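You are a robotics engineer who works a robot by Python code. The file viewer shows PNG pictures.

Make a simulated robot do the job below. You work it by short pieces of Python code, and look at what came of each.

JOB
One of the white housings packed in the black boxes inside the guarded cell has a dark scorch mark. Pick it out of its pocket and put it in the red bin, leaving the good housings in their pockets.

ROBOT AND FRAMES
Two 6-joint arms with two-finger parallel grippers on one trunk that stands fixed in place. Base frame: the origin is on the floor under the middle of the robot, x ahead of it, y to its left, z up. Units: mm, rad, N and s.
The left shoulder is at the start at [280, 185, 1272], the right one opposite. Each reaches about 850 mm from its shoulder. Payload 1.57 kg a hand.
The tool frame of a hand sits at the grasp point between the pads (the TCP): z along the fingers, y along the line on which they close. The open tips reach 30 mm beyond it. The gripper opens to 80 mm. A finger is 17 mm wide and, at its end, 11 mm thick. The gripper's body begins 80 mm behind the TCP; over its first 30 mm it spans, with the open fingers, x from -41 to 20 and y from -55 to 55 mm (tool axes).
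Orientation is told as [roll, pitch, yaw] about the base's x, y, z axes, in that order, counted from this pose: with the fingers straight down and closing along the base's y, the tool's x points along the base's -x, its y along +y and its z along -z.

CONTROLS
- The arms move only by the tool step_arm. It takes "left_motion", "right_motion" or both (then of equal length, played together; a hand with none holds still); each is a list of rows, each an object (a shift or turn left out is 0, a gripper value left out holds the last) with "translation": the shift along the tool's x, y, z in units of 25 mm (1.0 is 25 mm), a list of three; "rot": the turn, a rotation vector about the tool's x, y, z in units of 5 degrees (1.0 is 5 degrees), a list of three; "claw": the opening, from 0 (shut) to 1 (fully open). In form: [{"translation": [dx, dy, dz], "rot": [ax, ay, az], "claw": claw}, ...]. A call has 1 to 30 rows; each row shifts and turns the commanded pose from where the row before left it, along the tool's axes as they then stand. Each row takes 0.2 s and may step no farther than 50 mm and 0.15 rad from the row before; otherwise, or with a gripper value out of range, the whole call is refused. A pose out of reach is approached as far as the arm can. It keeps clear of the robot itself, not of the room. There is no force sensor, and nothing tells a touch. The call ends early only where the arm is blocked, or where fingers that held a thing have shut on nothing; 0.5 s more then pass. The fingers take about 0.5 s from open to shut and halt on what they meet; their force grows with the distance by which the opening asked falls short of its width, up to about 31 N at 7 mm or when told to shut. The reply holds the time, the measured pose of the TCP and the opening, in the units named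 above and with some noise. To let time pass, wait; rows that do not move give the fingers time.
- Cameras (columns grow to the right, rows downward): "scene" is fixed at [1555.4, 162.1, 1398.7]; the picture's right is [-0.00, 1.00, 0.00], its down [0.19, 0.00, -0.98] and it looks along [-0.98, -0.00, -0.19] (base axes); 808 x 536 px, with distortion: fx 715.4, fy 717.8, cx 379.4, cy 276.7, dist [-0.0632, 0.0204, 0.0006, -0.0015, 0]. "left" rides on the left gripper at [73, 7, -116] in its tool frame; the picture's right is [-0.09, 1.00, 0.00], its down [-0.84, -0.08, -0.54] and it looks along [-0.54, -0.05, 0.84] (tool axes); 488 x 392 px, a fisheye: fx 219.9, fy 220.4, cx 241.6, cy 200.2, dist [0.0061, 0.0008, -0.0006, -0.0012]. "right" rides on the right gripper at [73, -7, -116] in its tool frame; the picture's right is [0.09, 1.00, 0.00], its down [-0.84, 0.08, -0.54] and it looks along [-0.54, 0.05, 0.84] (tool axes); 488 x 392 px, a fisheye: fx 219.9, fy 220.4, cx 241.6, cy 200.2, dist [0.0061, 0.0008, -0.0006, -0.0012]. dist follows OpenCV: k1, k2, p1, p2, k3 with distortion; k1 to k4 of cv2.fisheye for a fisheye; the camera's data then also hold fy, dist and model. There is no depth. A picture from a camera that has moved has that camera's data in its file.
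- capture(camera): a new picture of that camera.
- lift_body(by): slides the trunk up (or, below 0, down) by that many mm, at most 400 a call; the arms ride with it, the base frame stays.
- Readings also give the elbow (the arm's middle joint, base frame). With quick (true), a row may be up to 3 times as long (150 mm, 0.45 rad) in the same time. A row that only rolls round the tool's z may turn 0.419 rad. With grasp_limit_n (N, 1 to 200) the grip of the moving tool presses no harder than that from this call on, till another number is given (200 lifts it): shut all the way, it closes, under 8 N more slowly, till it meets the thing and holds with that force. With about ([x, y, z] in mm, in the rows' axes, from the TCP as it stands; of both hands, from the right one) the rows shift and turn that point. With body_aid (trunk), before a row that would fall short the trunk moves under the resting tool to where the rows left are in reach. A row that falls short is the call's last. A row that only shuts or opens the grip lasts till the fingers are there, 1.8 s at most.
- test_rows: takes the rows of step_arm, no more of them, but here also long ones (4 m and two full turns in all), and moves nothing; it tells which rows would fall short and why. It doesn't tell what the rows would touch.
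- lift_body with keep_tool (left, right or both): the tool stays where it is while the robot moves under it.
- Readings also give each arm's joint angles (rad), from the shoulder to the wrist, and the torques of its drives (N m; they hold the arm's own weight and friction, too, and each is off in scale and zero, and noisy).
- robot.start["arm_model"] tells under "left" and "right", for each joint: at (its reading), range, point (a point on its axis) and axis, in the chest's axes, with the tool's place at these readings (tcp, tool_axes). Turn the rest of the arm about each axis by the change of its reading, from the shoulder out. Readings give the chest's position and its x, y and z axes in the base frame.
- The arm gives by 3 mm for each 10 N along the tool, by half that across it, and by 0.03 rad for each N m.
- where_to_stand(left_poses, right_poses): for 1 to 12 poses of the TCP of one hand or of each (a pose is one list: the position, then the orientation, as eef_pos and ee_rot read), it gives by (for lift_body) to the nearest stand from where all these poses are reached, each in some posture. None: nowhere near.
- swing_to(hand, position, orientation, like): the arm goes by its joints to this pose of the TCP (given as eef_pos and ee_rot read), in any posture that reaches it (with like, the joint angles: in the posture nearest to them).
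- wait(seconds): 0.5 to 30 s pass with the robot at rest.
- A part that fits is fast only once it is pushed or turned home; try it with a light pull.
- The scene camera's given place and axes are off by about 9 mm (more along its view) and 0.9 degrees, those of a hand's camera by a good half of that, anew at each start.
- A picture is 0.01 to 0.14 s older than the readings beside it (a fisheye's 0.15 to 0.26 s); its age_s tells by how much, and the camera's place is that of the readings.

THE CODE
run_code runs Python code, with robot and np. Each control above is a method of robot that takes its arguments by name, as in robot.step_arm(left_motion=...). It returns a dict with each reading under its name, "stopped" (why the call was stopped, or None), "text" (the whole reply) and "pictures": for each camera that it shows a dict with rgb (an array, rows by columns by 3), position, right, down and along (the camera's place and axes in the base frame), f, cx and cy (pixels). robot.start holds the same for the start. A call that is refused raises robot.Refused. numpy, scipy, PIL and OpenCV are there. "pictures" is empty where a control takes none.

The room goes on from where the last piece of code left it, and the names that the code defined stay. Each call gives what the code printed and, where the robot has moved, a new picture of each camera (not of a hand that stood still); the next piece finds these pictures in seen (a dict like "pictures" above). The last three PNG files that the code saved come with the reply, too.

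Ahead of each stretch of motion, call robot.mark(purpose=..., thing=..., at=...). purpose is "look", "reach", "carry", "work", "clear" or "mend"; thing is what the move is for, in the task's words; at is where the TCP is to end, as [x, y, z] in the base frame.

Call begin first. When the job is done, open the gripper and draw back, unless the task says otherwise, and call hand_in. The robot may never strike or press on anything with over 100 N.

Request:
begin()

```text
The code runs in /workdir/runs/start0.
time: 0.0
left_eef_pos: [358.9, 360.5, 1508.9]
left_ee_rot: [0.001, 0.001, 0.001]
left_finger_gap: 79.8
left_joint angles: [1.143, -0.311, 0.0, 1.511, 0.0, 1.943, -1.143]
left_joint torques: [0.04, -1.34, -0.06, -4.44, 0.0, -0.01, 0.0]
left_elbow: [252.4, 123.2, 1596.3]
right_eef_pos: [515.4, -17.9, 1370.1]
right_ee_rot: [-0.001, -0.001, -0.001]
right_finger_gap: 80.0
right_joint angles: [-0.616, -0.126, 0.0, 1.843, 0.0, 1.424, 0.616]
right_joint torques: [-0.22, -5.42, 0.11, -5.51, 0.03, -0.01, 0.03]
right_elbow: [273.6, -186.3, 1602.2]
trunk travel left (down, up): [-867.0, 123.0]
chest position: [280.2, -0.2, 1271.2]
chest axes: [[1.0, -0.0002, -0.0001], [0.0002, 1.0, 0.0], [0.0001, 0.0, 1.0]]
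at 0 s; pictures: scene, right, left
```

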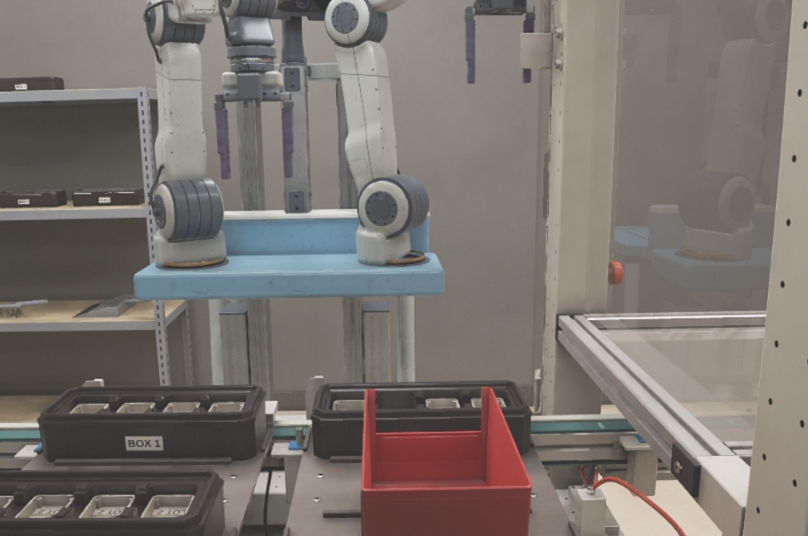

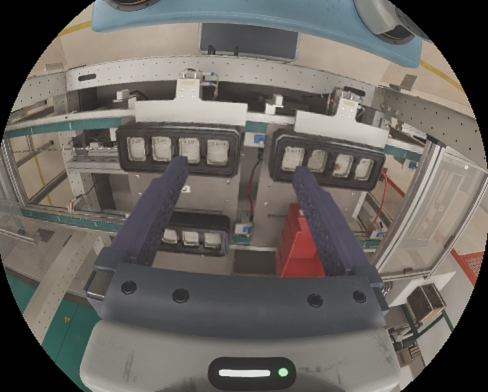

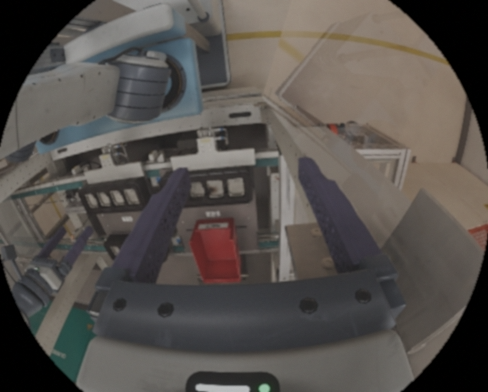

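```python
from PIL import Image
import cv2
P=robot.start['pictures']
for k,v in P.items():
    print(k,{a:b for a,b in v.items() if a!='rgb'})
def crop(p,box,s,name):
    im=Image.fromarray(p['rgb']).crop(box); im=im.resize((im.width*s,im.height*s),Image.BICUBIC); im.save(name)
crop(P['scene'],(0,360,560,536),3,'a.png')
crop(P['right'],(100,100,400,290),5,'b.png')
crop(P['left'],(60,130,290,300),5,'c.png')
print(robot.start['arm_model'])
```

```text
scene {'position': array([1555.4,  162.1, 1398.7]), 'right': array([-0.0023,  1.    ,  0.    ]), 'down': array([ 1.946e-01,  4.000e-04, -9.809e-01]), 'along': array([-0.9809, -0.0023, -0.1946]), 'f': 715.4, 'cx': 379.4, 'cy': 276.7, 'fy': 717.8, 'dist': array([-0.0632,  0.0204,  0.0006, -0.0015,  0.    ]), 'model': 'radial', 'age_s': 0.101}
right {'position': array([ 441.4,  -26.3, 1485.3]), 'right': array([-9.130e-02,  9.958e-01,  3.000e-04]), 'down': array([0.8366, 0.0766, 0.5426]), 'along': array([ 0.5402,  0.0498, -0.84  ]), 'f': 219.9, 'cx': 241.6, 'cy': 200.2, 'fy': 220.4, 'dist': array([ 0.0061,  0.0008, -0.0006, -0.0012]), 'model': 'fisheye', 'age_s': 0.181}
left {'position': array([ 287.5,  366.1, 1624.8]), 'right': array([ 0.0939,  0.9956, -0.0031]), 'down': array([ 0.8365, -0.0771,  0.5424]), 'along': array([ 0.5398, -0.0535, -0.8401]), 'f': 219.9, 'cx': 241.6, 'cy': 200.2, 'fy': 220.4, 'dist': array([ 0.0061,  0.0008, -0.0006, -0.0012]), 'model': 'fisheye', 'age_s': 0.196}
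{'left': {'at': [1.14302, -0.3098, 0.0, 1.51146, 0.0, 1.94273, -1.14319], 'range': [[-1.95477, 1.95477], [-0.31416, 2.70526], [0.0, 0.0], [0.03491, 2.56563], [-2.86234, 2.86234], [-2.00713, 2.00713], [-3.00197, 3.00197]], 'point': [[-0.1, 185.0, -99.9], [-0.1, 185.0, 0.1], [-12.6, 157.6, 94.0], [-27.6, 124.5, 323.9], [3.1, 192.0, 390.6], [79.8, 360.2, 462.2], [79.7, 360.0, 392.2]], 'axis': [[-0.0001, 0.0, 1.0], [-0.9099, 0.4149, 0.0], [0.0, 0.0, 0.0], [-0.9099, 0.4149, 0.0], [-0.3869, -0.8485, -0.3609], [-0.9099, 0.4149, 0.0], [0.0011, 0.0023, 1.0]], 'slides': [False, False, False, False, False, False, False], 'tcp': [79.5, 359.6, 237.2], 'tool_axes': [[-1.0, 0.0002, 0.0011], [0.0002, 1.0, -0.0023], [-0.0011, -0.0023, -1.0]]}, 'right': {'at': [-0.6154, -0.12549, 0.0, 1.84254, -0.00017, 1.42489, 0.6154], 'range': [[-1.95477, 1.95477], [-0.31416, 2.70526], [0.0, 0.0], [0.03491, 2.56563], [-2.86234, 2.86234], [-2.00713, 2.00713], [-3.00197, 3.00197]], 'point': [[-0.1, -185.0, -99.9], [-0.1, -185.0, 0.1], [-10.2, -192.2, 97.9], [-4.9, -188.5, 330.6], [74.6, -132.2, 352.1], [234.7, -19.1, 323.2], [234.7, -19.1, 253.2]], 'axis': [[0.0001, 0.0, -1.0], [-0.5772, 0.8166, 0.0], [0.0, 0.0, 0.0], [-0.5772, 0.8166, 0.0], [0.8079, 0.5711, -0.1456], [-0.5773, 0.8166, -0.0001], [-0.0001, -0.0002, -1.0]], 'slides': [False, False, False, False, False, False, False], 'tcp': [234.7, -19.1, 98.2], 'tool_axes': [[-1.0, 0.0001, 0.0001], [0.0001, 1.0, -0.0002], [-0.0001, -0.0002, -1.0]]}}
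at 0 s; pictures: a.png, b.png, c.png
```

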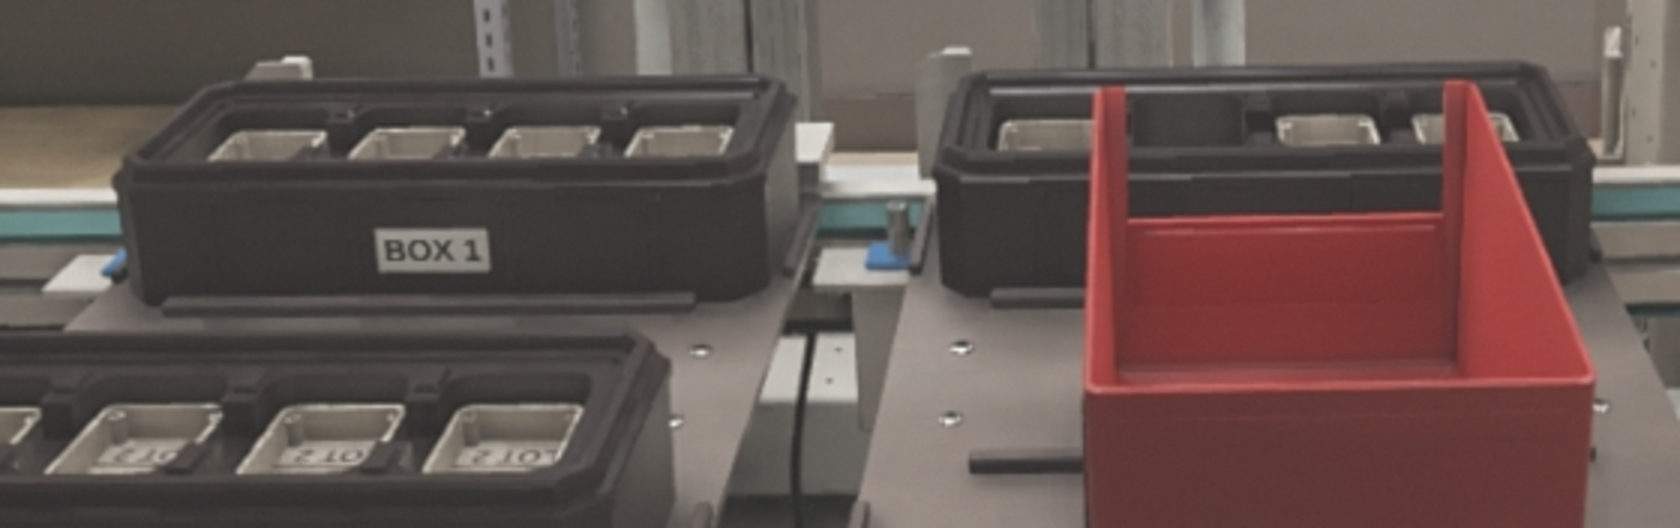

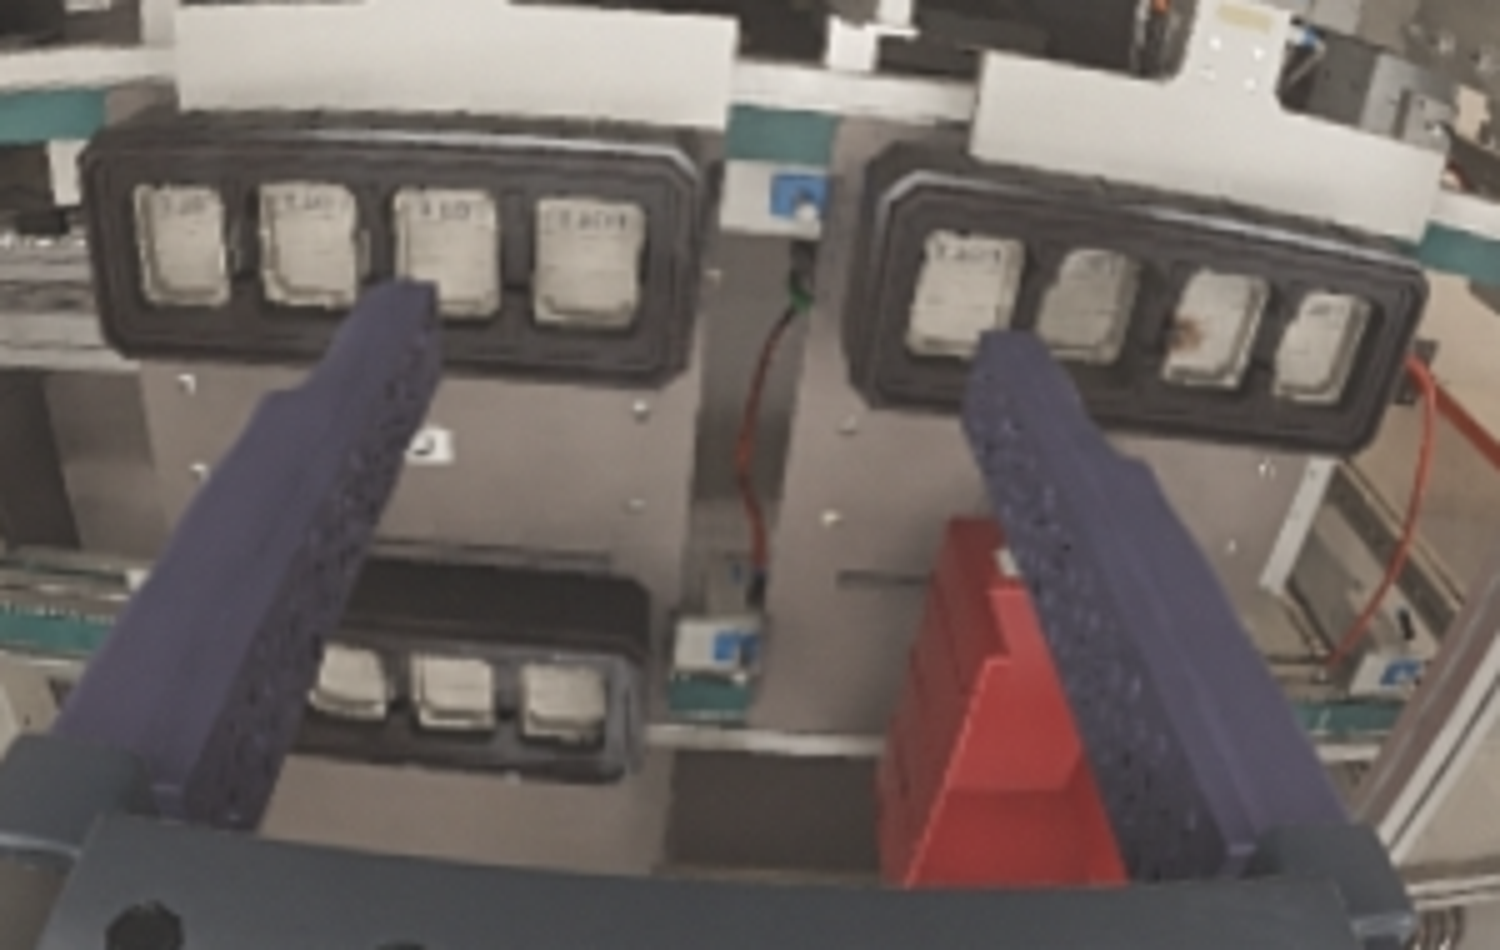

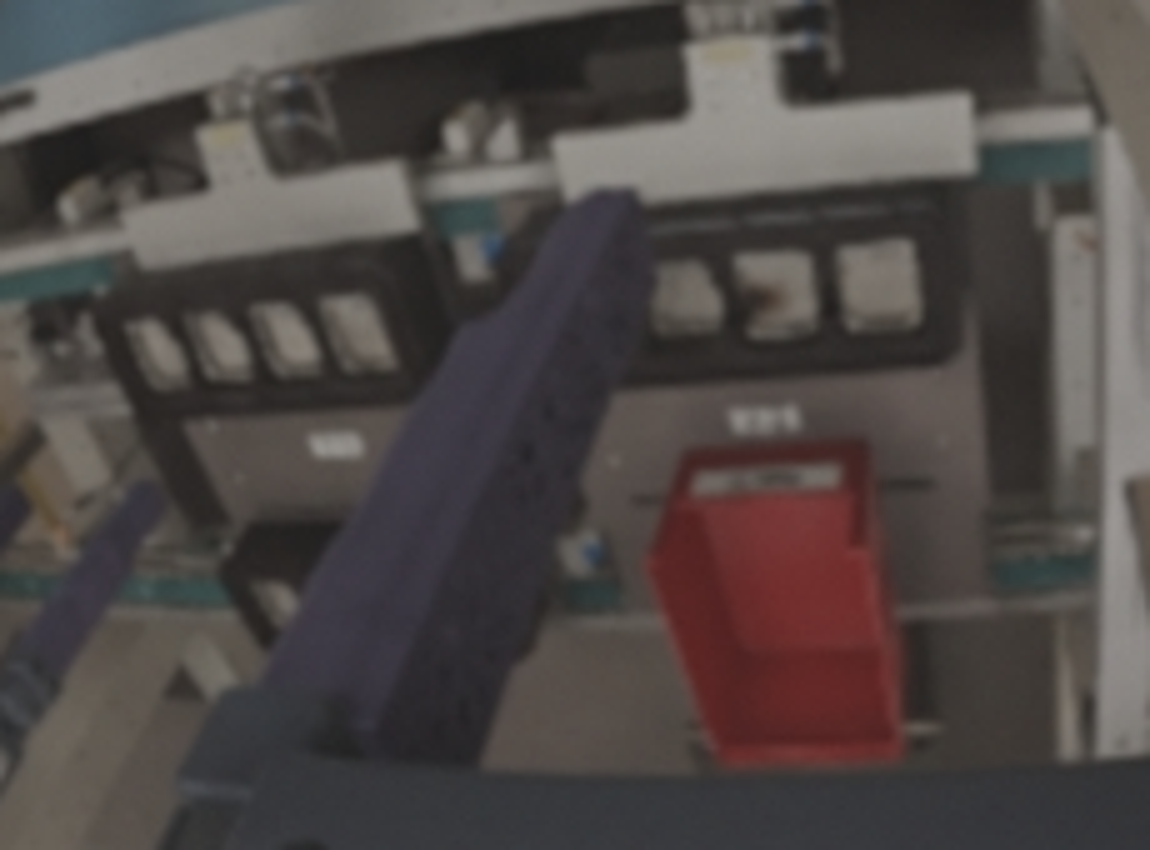

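```python
def ray(p,u,v):
    K=np.array([[p['f'],0,p['cx']],[0,p['fy'],p['cy']],[0,0,1]])
    pt=np.array([[[u,v]]],float)
    if p['model']=='fisheye': x=cv2.fisheye.undistortPoints(pt,K,np.array(p['dist'],float))[0,0]
    else: x=cv2.undistortPoints(pt,K,np.array(p['dist'],float))[0,0]
    d=x[0]*p['right']+x[1]*p['down']+p['along']
    return np.array(p['position'],float),d/np.linalg.norm(d)
def proj(p,X):
    X=np.atleast_2d(np.array(X,float))-p['position']
    C=np.stack([X@p['right'],X@p['down'],X@p['along']],1)
    K=np.array([[p['f'],0,p['cx']],[0,p['fy'],p['cy']],[0,0,1]])
    if p['model']=='fisheye': return cv2.fisheye.projectPoints(C[None],np.zeros(3),np.zeros(3),K,np.array(p['dist'],float))[0][0]
    return cv2.projectPoints(C,np.zeros(3),np.zeros(3),K,np.array(p['dist'],float))[0][:,0]
def tri(rs):
    A=np.zeros((3,3));b=np.zeros(3)
    for o,d in rs:
        M=np.eye(3)-np.outer(d,d);A+=M;b+=M@o
    X=np.linalg.solve(A,b)
    return X.round(1),[round(float(np.linalg.norm(np.cross(X-o,d))),1) for o,d in rs]
def onz(p,u,v,z):
    o,d=ray(p,u,v);return (o+d*(z-o[2])/d[2]).round(1)
def avg(cam,n=6):
    ps=[robot.capture(camera=cam)['pictures'][cam] for i in range(n)]
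    p=dict(ps[-1]);p['rgb']=np.mean([q['rgb'].astype(float) for q in ps],0).round().astype(np.uint8)
    for k in ['position','right','down','along']: p[k]=np.mean([q[k] for q in ps],0)
    return p
S0,R0,L0=avg('scene'),avg('right'),avg('left')
crop(S0,(300,370,550,470),6,'a.png')
crop(R0,(260,120,400,200),10,'b.png')
crop(L0,(170,155,270,225),12,'c.png')
```

```text
at 0 s; pictures: a.png, b.png, c.png
```

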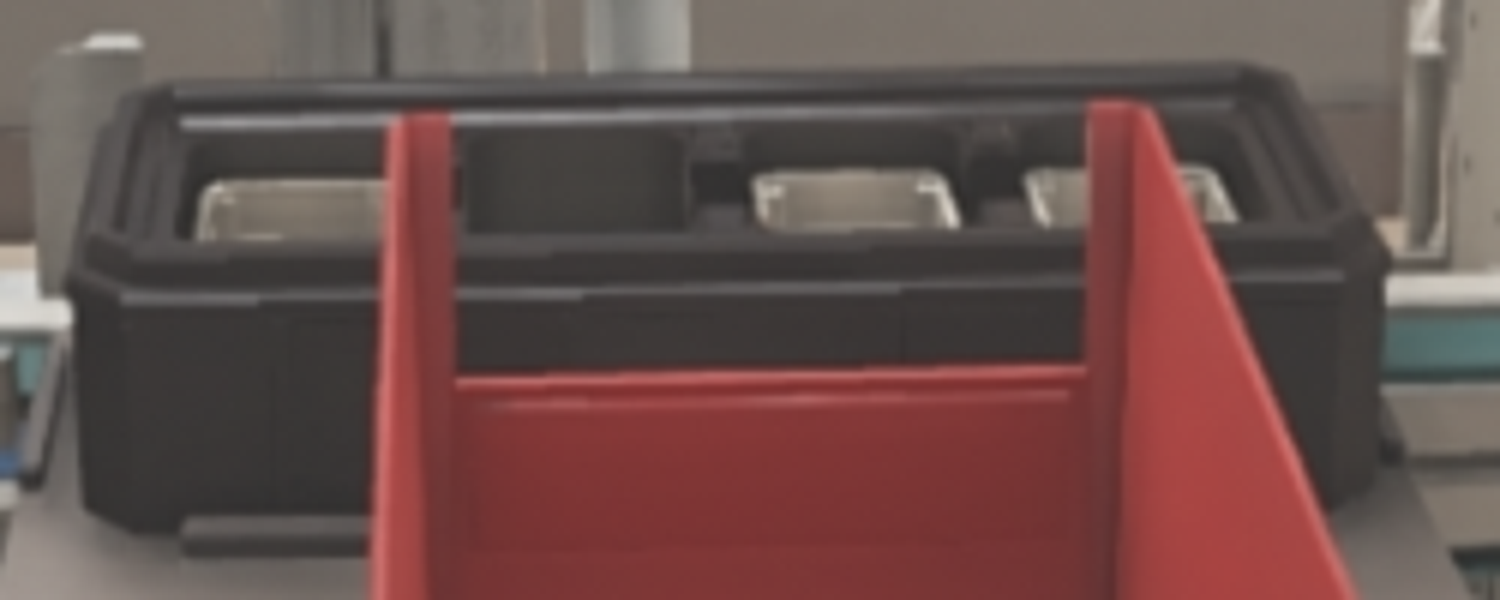

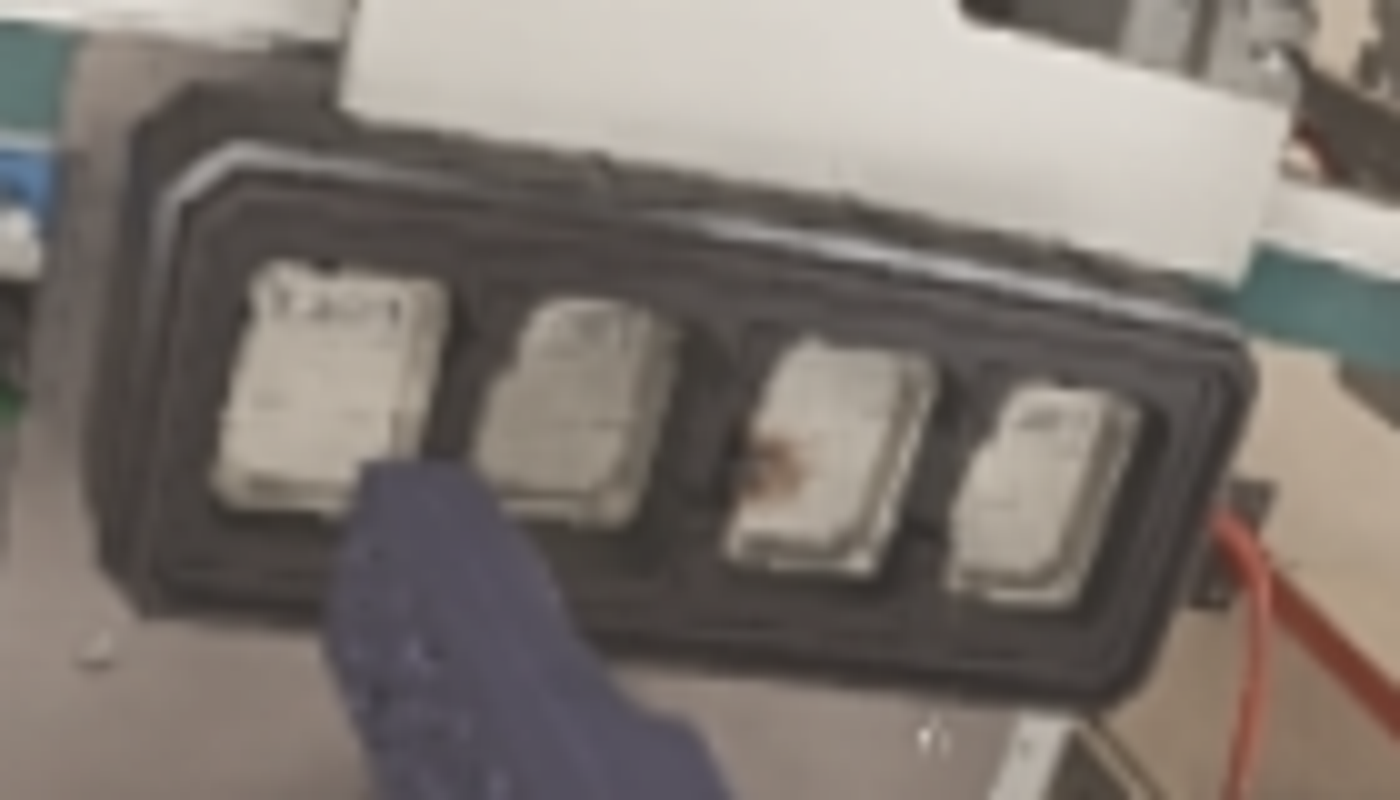

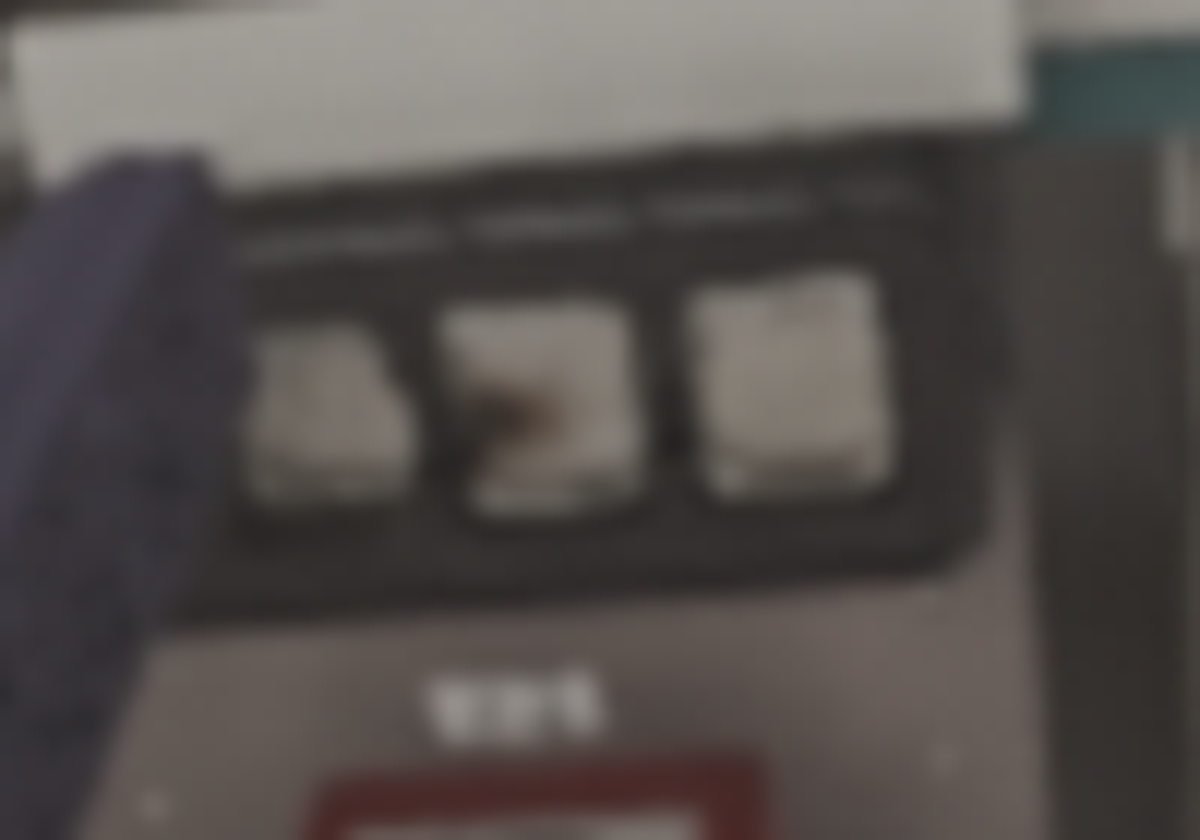

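```python
def px(box,s,u,v): return box[0]+u/s-.5, box[1]+v/s-.5
s=lambda u,v: ray(S0,*px((300,370),6,u,v))
r=lambda u,v: ray(R0,*px((260,120),10,u,v))
l=lambda u,v: ray(L0,*px((170,155),12,u,v))
print('near -y',tri([s(752,173),r(795,338),l(435,308)]),tri([r(795,338),l(435,308)]))
print('near +y',tri([s(942,170),r(942,355),l(630,298)]),tri([r(942,355),l(630,298)]))
print('far -y',tri([r(720,565),l(470,520)]))
print('far +y',tri([r(878,580),l(650,500)]))
print('4 near +y',tri([s(1208,167),r(1145,398),l(875,270)]))
print('4 far +y',tri([r(1075,610),l(897,487)]))
# bin
s3=lambda u,v: ray(S0,*px((0,360),3,u,v))
r5=lambda u,v: ray(R0,*px((100,100),5,u,v))
l5=lambda u,v: ray(L0,*px((60,130),5,u,v))
print('bin far -y top',tri([s3(1088,388),l5(720,760)]))
print('bin far +y top',tri([s3(1592,378),l5(900,755)]))
print('bin near -y top',tri([s3(1098,90),l5(652,565),r5(988,660)]))
print('bin near +y top',tri([s3(1470,82),l5(868,548)]))
print('bin lip -y',tri([s3(1128,218),l5(700,500)]))
print('bin lip +y',tri([s3(1445,213),l5(848,490)]))
crop(S0,(400,0,808,536),3,'a.png')
crop(R0,(0,0,488,392),3,'b.png')
crop(L0,(0,0,488,392),3,'c.png')
```

```text
near -y (array([ 586.6,  222.5, 1027. ]), [3.5, 5.3, 2.6]) (array([ 590.1,  222.2, 1018.2]), [2.3, 2.3])
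near +y (array([ 587.1,  269.1, 1025.6]), [4.8, 9.3, 7.2]) (array([ 594.1,  271.6, 1008.4]), [5.3, 5.3])
far -y (array([ 653.8,  220.3, 1018.2]), [3.8, 3.8])
far +y (array([ 654.5,  269.7, 1013.7]), [4.0, 4.0])
4 near +y (array([ 586.6,  332.9, 1025.9]), [4.9, 8.6, 5.8])
4 far +y (array([ 656.8,  336.8, 1011.9]), [4.7, 4.7])
bin far -y top (array([ 993.1,  145.5, 1102.9]), [0.6, 0.6])
bin far +y top (array([ 991.8,  290.2, 1104.7]), [0.3, 0.3])
bin near -y top (array([ 766.9,  142. , 1105.3]), [4.2, 6.1, 8.6])
bin near +y top (array([ 761.7,  290.9, 1110.3]), [1.7, 1.7])
bin lip -y (array([ 762.9,  164.1, 1052.1]), [8.7, 8.7])
bin lip +y (array([ 759. ,  279.5, 1055. ]), [2.0, 2.0])
at 0 s; pictures: a.png, b.png, c.png
```

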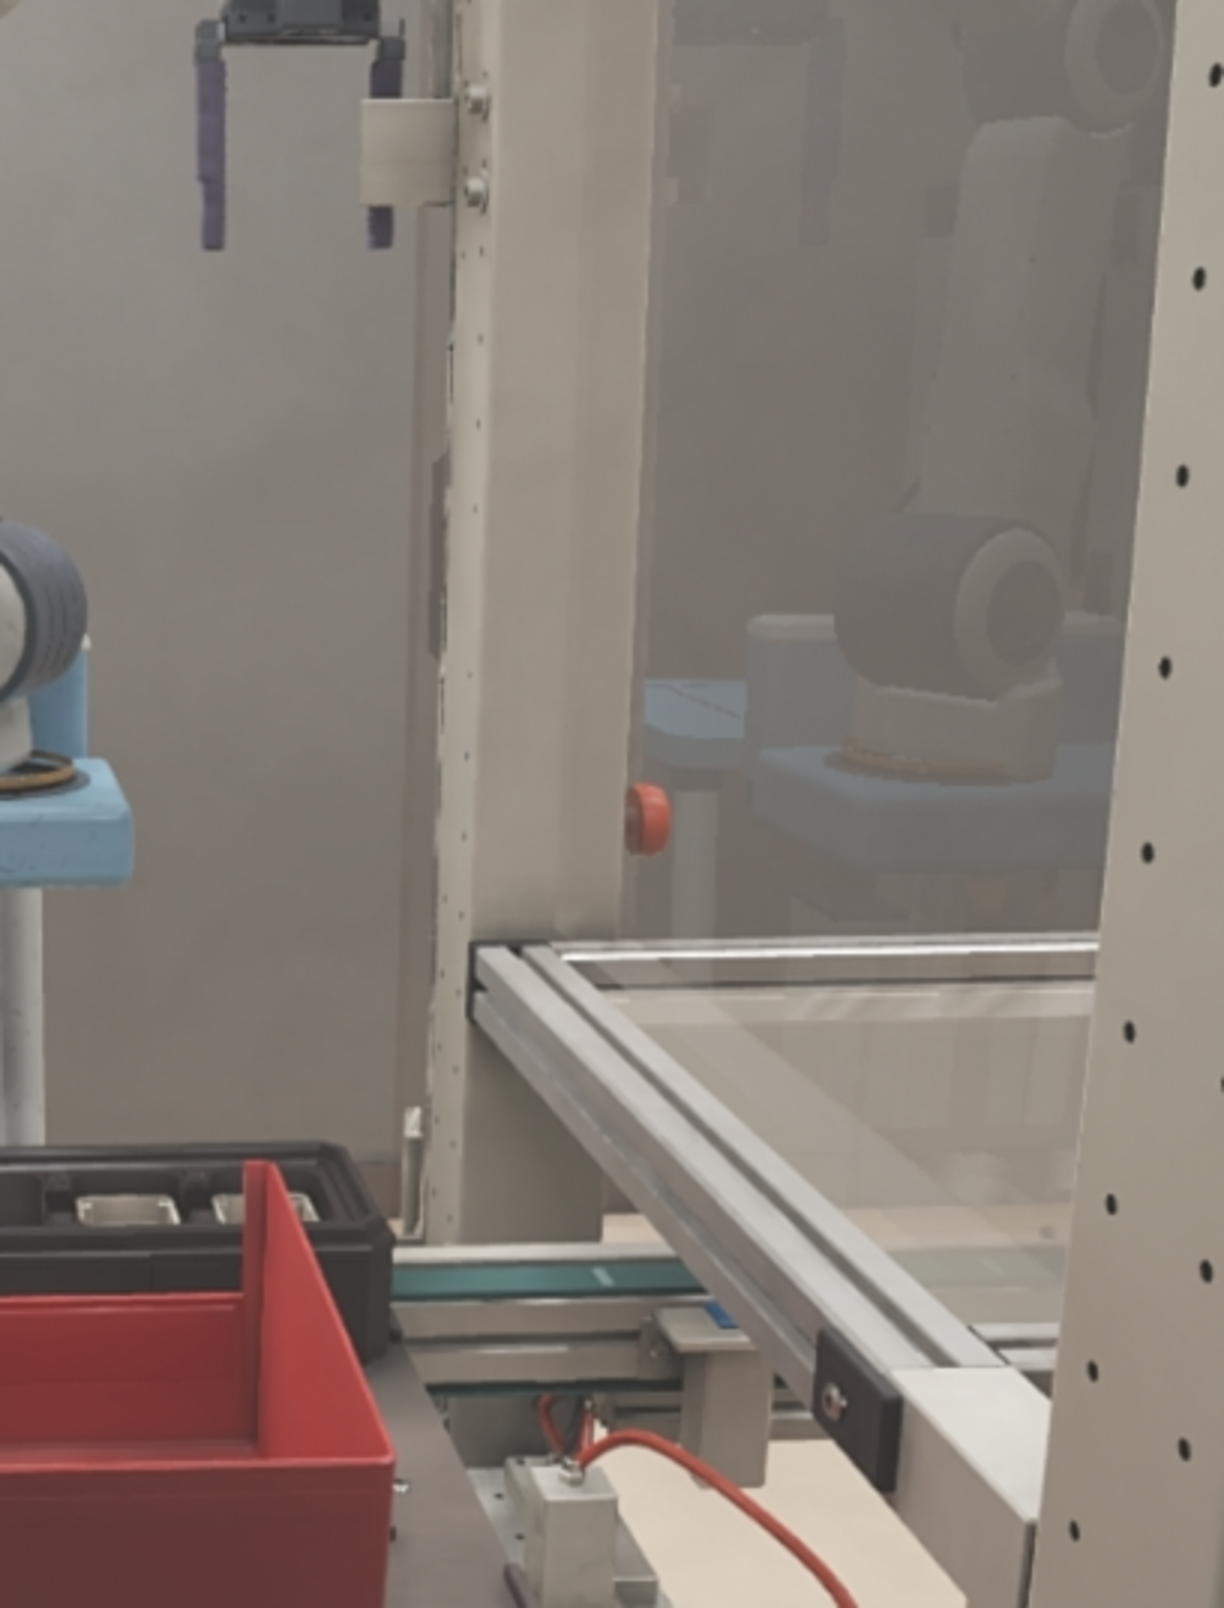

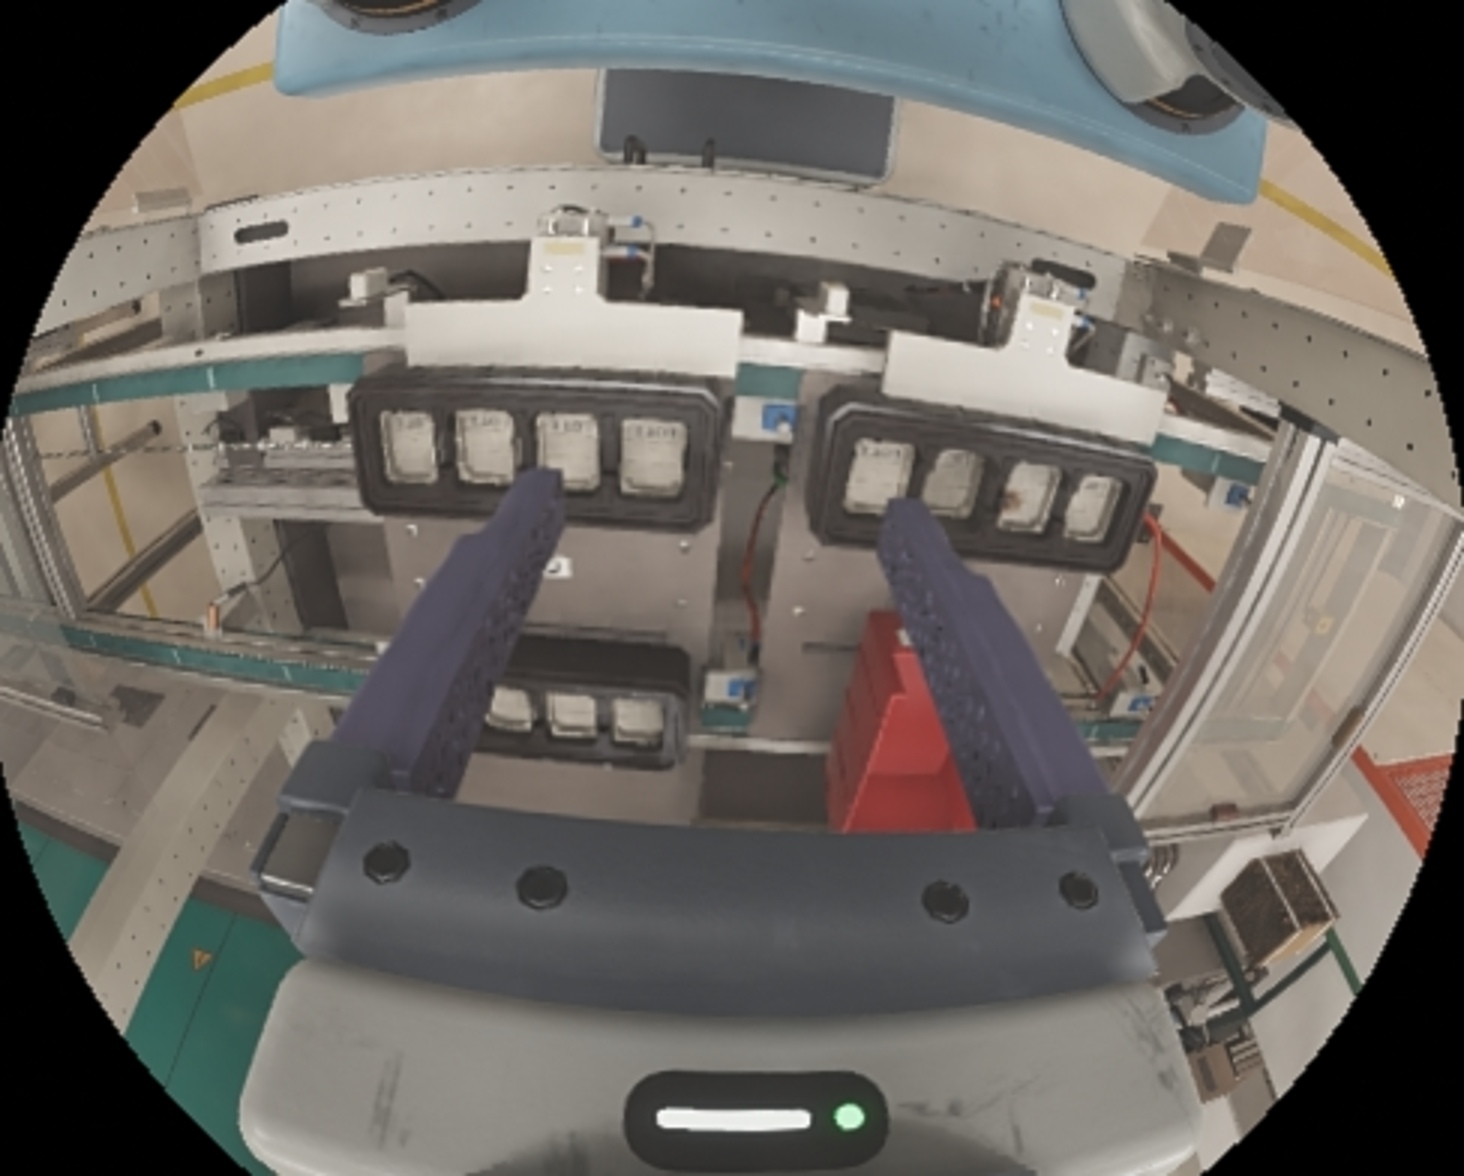

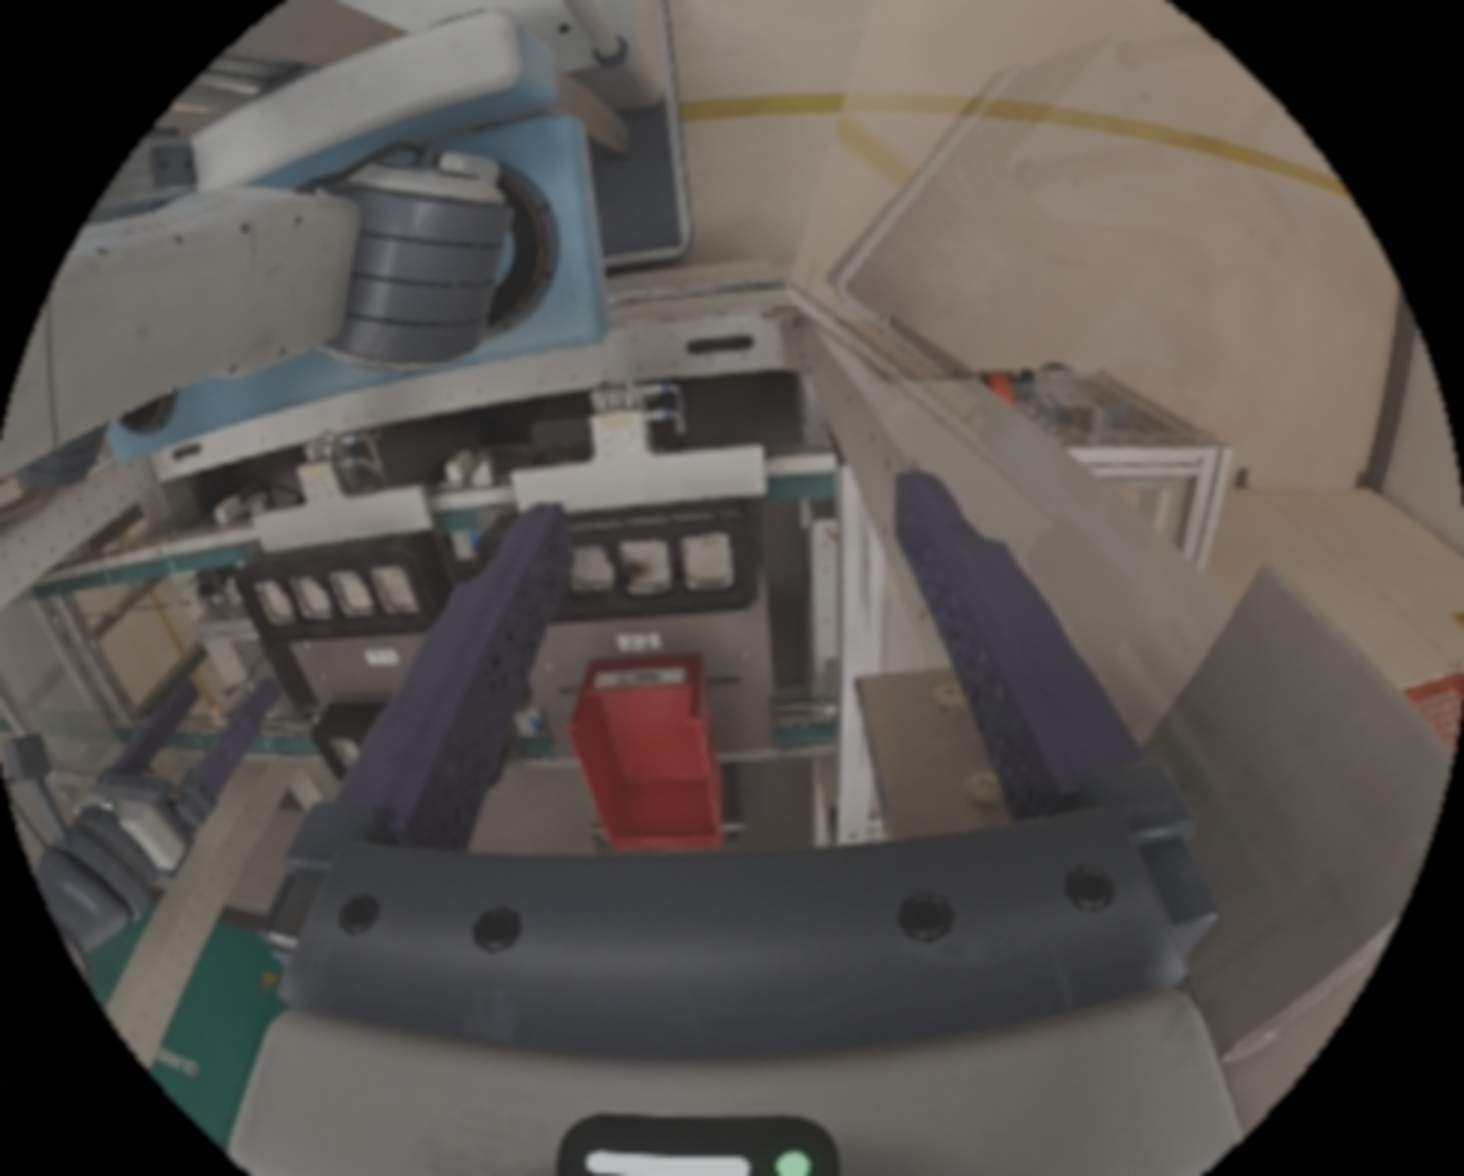

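```python
def onx(p,u,v,x):
    o,d=ray(p,u,v);return (o+d*(x-o[0])/d[0]).round(1)
for x in [380,400,420,440,460]:
    print(x,'scene',onx(S0,520,33,x),onx(S0,520,68,x),onx(S0,551,68,x),'left',onx(L0,422.7,189,x),onx(L0,380,250,x),onx(L0,410,352,x),onx(L0,470,310,x))
print(proj(S0,[[359,360.5-45.5,1479],[359,360.5+45.5,1479],[515.4,-17.9-45.5,1340],[515.4,-17.9+45.5,1340]]))
crop(S0,(440,0,600,110),8,'a.png')
crop(S0,(190,80,320,200),8,'b.png')
crop(L0,(340,150,488,392),5,'c.png')
print(robot.where_to_stand(left_poses=[[621,245,1030,0,0,0],[621,245,1200,0,0,0],[850,217,1200,0,0,0],[850,217,1050,0,0,0]])['text'])
print(robot.where_to_stand(right_poses=[[621,245,1030,0,0,0],[621,245,1200,0,0,0],[830,217,1200,0,0,0],[830,217,1050,0,0,0]])['text'])
```

```text
380 scene [ 380.   382.4 1558. ] [ 380.   384.  1504.1] [ 380.   433.8 1504.5] left [ 380.   527.4 1485.8] [ 380.   439.9 1547.2] [ 380.   429.5 1610.3] [ 380.   478.7 1605. ]
400 scene [ 400.   378.6 1555.3] [ 400.   380.2 1502.3] [ 400.   429.1 1502.7] left [ 400.   562.3 1455.7] [ 400.   455.8 1530.4] [ 400.   443.2 1607.2] [ 400.   503.1 1600.8]
420 scene [ 420.   374.9 1552.6] [ 420.   376.4 1500.5] [ 420.   424.5 1500.9] left [ 420.   597.1 1425.7] [ 420.   471.8 1513.6] [ 420.   456.9 1604. ] [ 420.   527.4 1596.5]
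440 scene [ 440.   371.1 1549.8] [ 440.   372.6 1498.7] [ 440.   419.9 1499.1] left [ 440.   632.  1395.6] [ 440.   487.8 1496.8] [ 440.   470.6 1600.9] [ 440.   551.8 1592.2]
460 scene [ 460.   367.4 1547.1] [ 460.   368.9 1496.9] [ 460.   415.3 1497.3] left [ 460.   666.9 1365.6] [ 460.   503.7 1480. ] [ 460.   484.3 1597.7] [ 460.   576.1 1588. ]
[[474.89447415  84.77816472]
 [530.49729566  85.13468135]
 [225.23929237 176.32099427]
 [287.95683934 176.15259756]]
by: 0.0
by: None
at 0 s; pictures: scene, a.png, b.png, c.png
```

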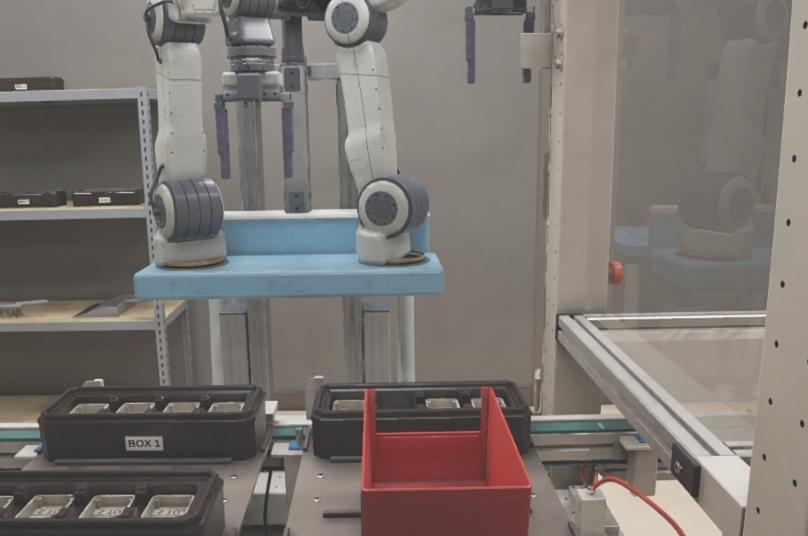

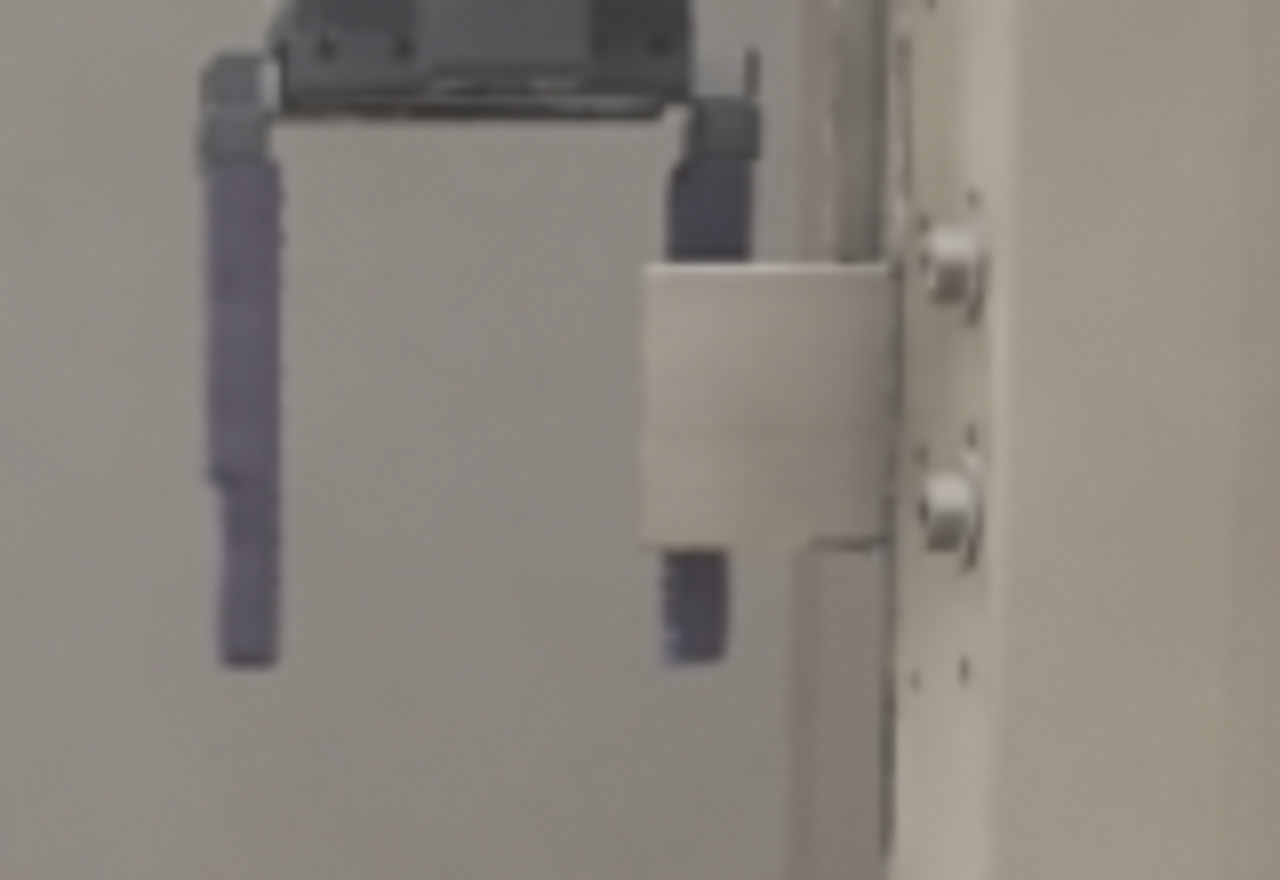

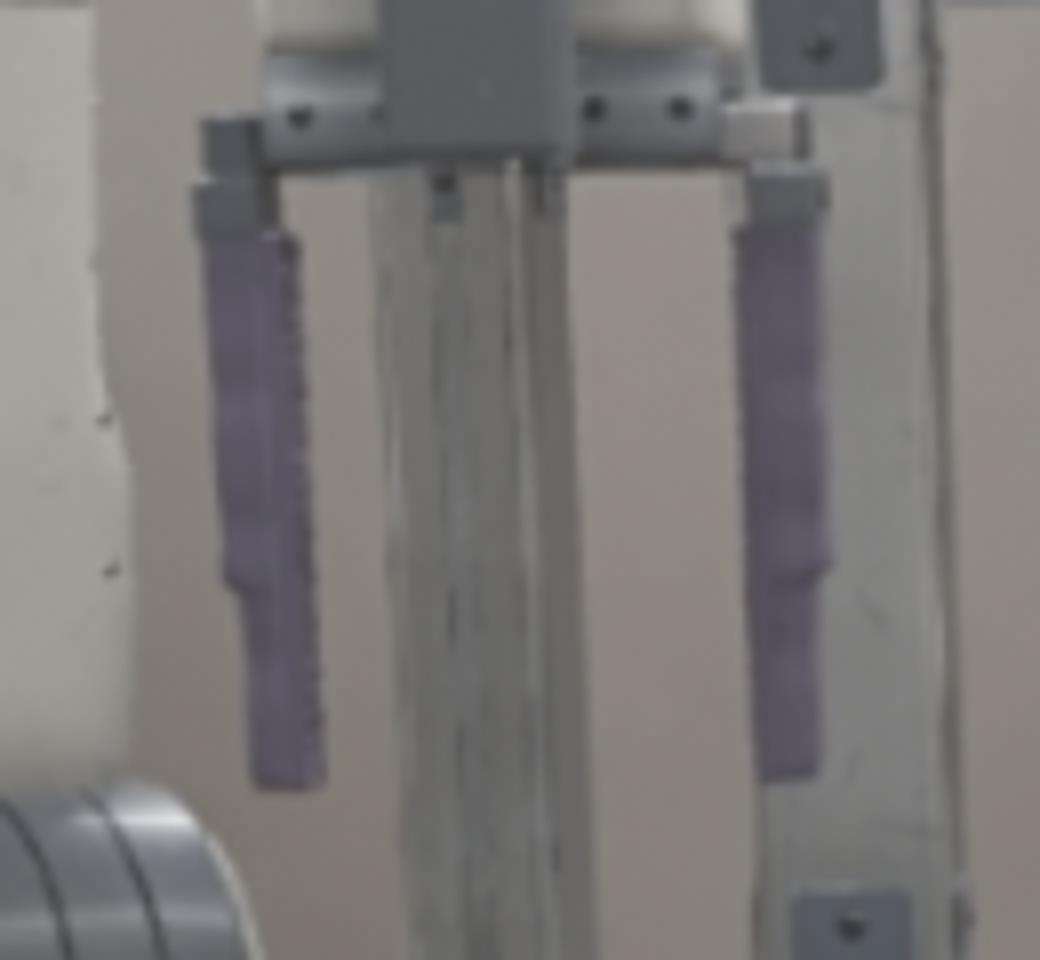

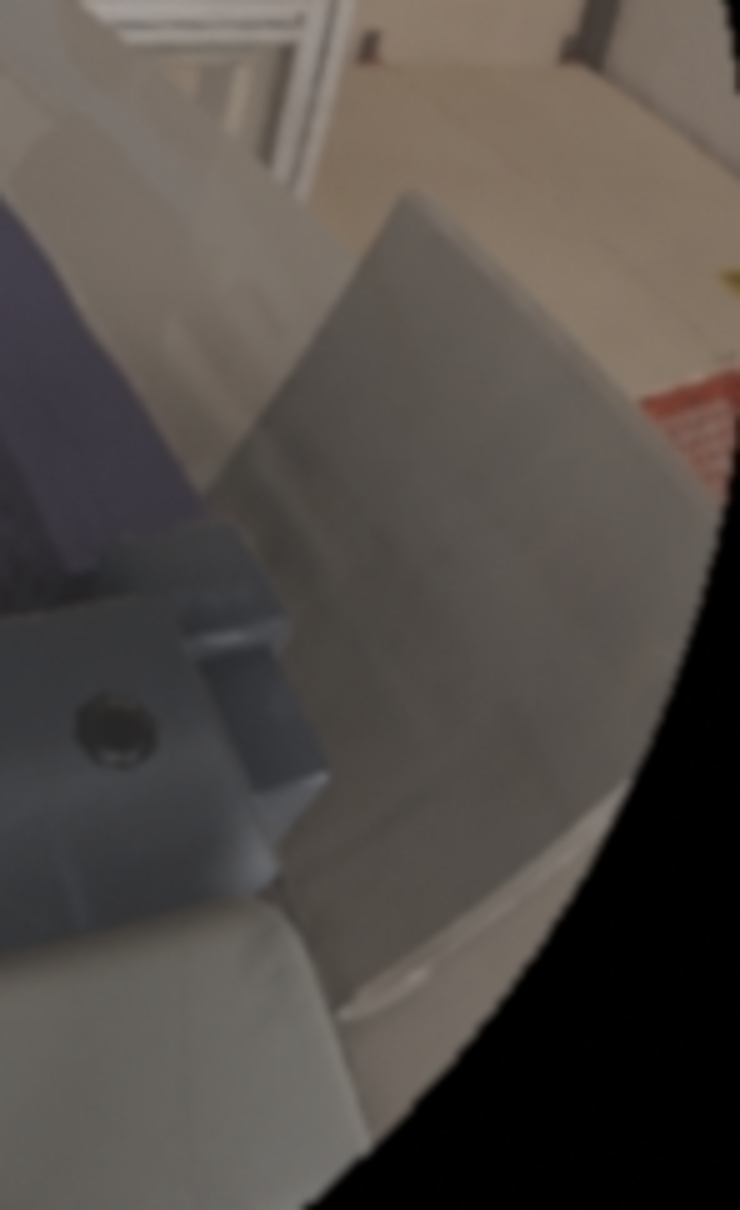

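```python
print('tab',tri([ray(S0,520+4,68+2.5),ray(L0,286,226)]))
print('profile',tri([ray(S0,558+4,315),ray(R0,1283/3,410/3)]))
from scipy.spatial.transform import Rotation as Rot
from scipy.interpolate import CubicSpline, PchipInterpolator
B=np.diag([-1.,1,-1])
def Rm(rpy): return Rot.from_euler('xyz',rpy).as_matrix()@B
def mkrows(p0,R0_,poses,claws=None):
    rows=[];p=np.array(p0,float);R=R0_
    for i,(q,Q) in enumerate(poses):
        row={'translation':list(R.T@(np.array(q)-p)/25),'rot':list(Rot.from_matrix(R.T@Q).as_rotvec()/np.radians(5))}
        if claws is not None and claws[i] is not None: row['claw']=float(claws[i])
        rows.append(row);p=np.array(q,float);R=Q
    return rows
def path(W,n):
    W=np.array(W,float);d=np.r_[0,np.cumsum(np.linalg.norm(np.diff(W[:,:3],axis=0),axis=1))]
    f=PchipInterpolator(d,W);t=np.linspace(0,1,n+1)[1:];t=0.7*(3*t**2-2*t**3)+0.3*t
    return [(w[:3],Rm(w[3:])) for w in f(t*d[-1])]
cur=robot.start
W=[list(cur['left_eef_pos'])+list(cur['left_ee_rot']),[385,325,1508,0,0,0],[430,275,1490,0,0,0],[530,248,1380,0,0,0],[621,245,1160,0,0,0]]
ps=path(W,20)
print(np.array([p for p,_ in ps]).round())
rows=mkrows(W[0][:3],Rm(W[0][3:]),ps)
print(robot.test_rows(left_motion=rows)['text'])
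```

```text
tab (array([ 393.7,  388.4, 1499.3]), [0.6, 0.6])
profile (array([ 478.6,  429.5, 1108.1]), [22.1, 22.1])
[[ 365.  352. 1509.]
 [ 373.  340. 1509.]
 [ 385.  325. 1508.]
 [ 399.  306. 1505.]
 [ 416.  286. 1497.]
 [ 435.  273. 1487.]
 [ 456.  264. 1471.]
 [ 479.  257. 1447.]
 [ 502.  252. 1420.]
 [ 523.  249. 1391.]
 [ 540.  248. 1363.]
 [ 556.  247. 1335.]
 [ 570.  246. 1307.]
 [ 583.  246. 1279.]
 [ 594.  245. 1252.]
 [ 603.  245. 1227.]
 [ 610.  245. 1205.]
 [ 615.  245. 1186.]
 [ 619.  245. 1170.]
 [ 621.  245. 1160.]]
left hand would fall short: row 1, 2, 3, 4, 5, 6 (row 1: joint 2 at its end (1 is at the shoulder); short by 7.0 mm and 0.0 rad; another posture of the arm reaches the last pose; with body_aid the robot looks for a place from which the rows are in reach)
at 0 s; pictures: scene
```

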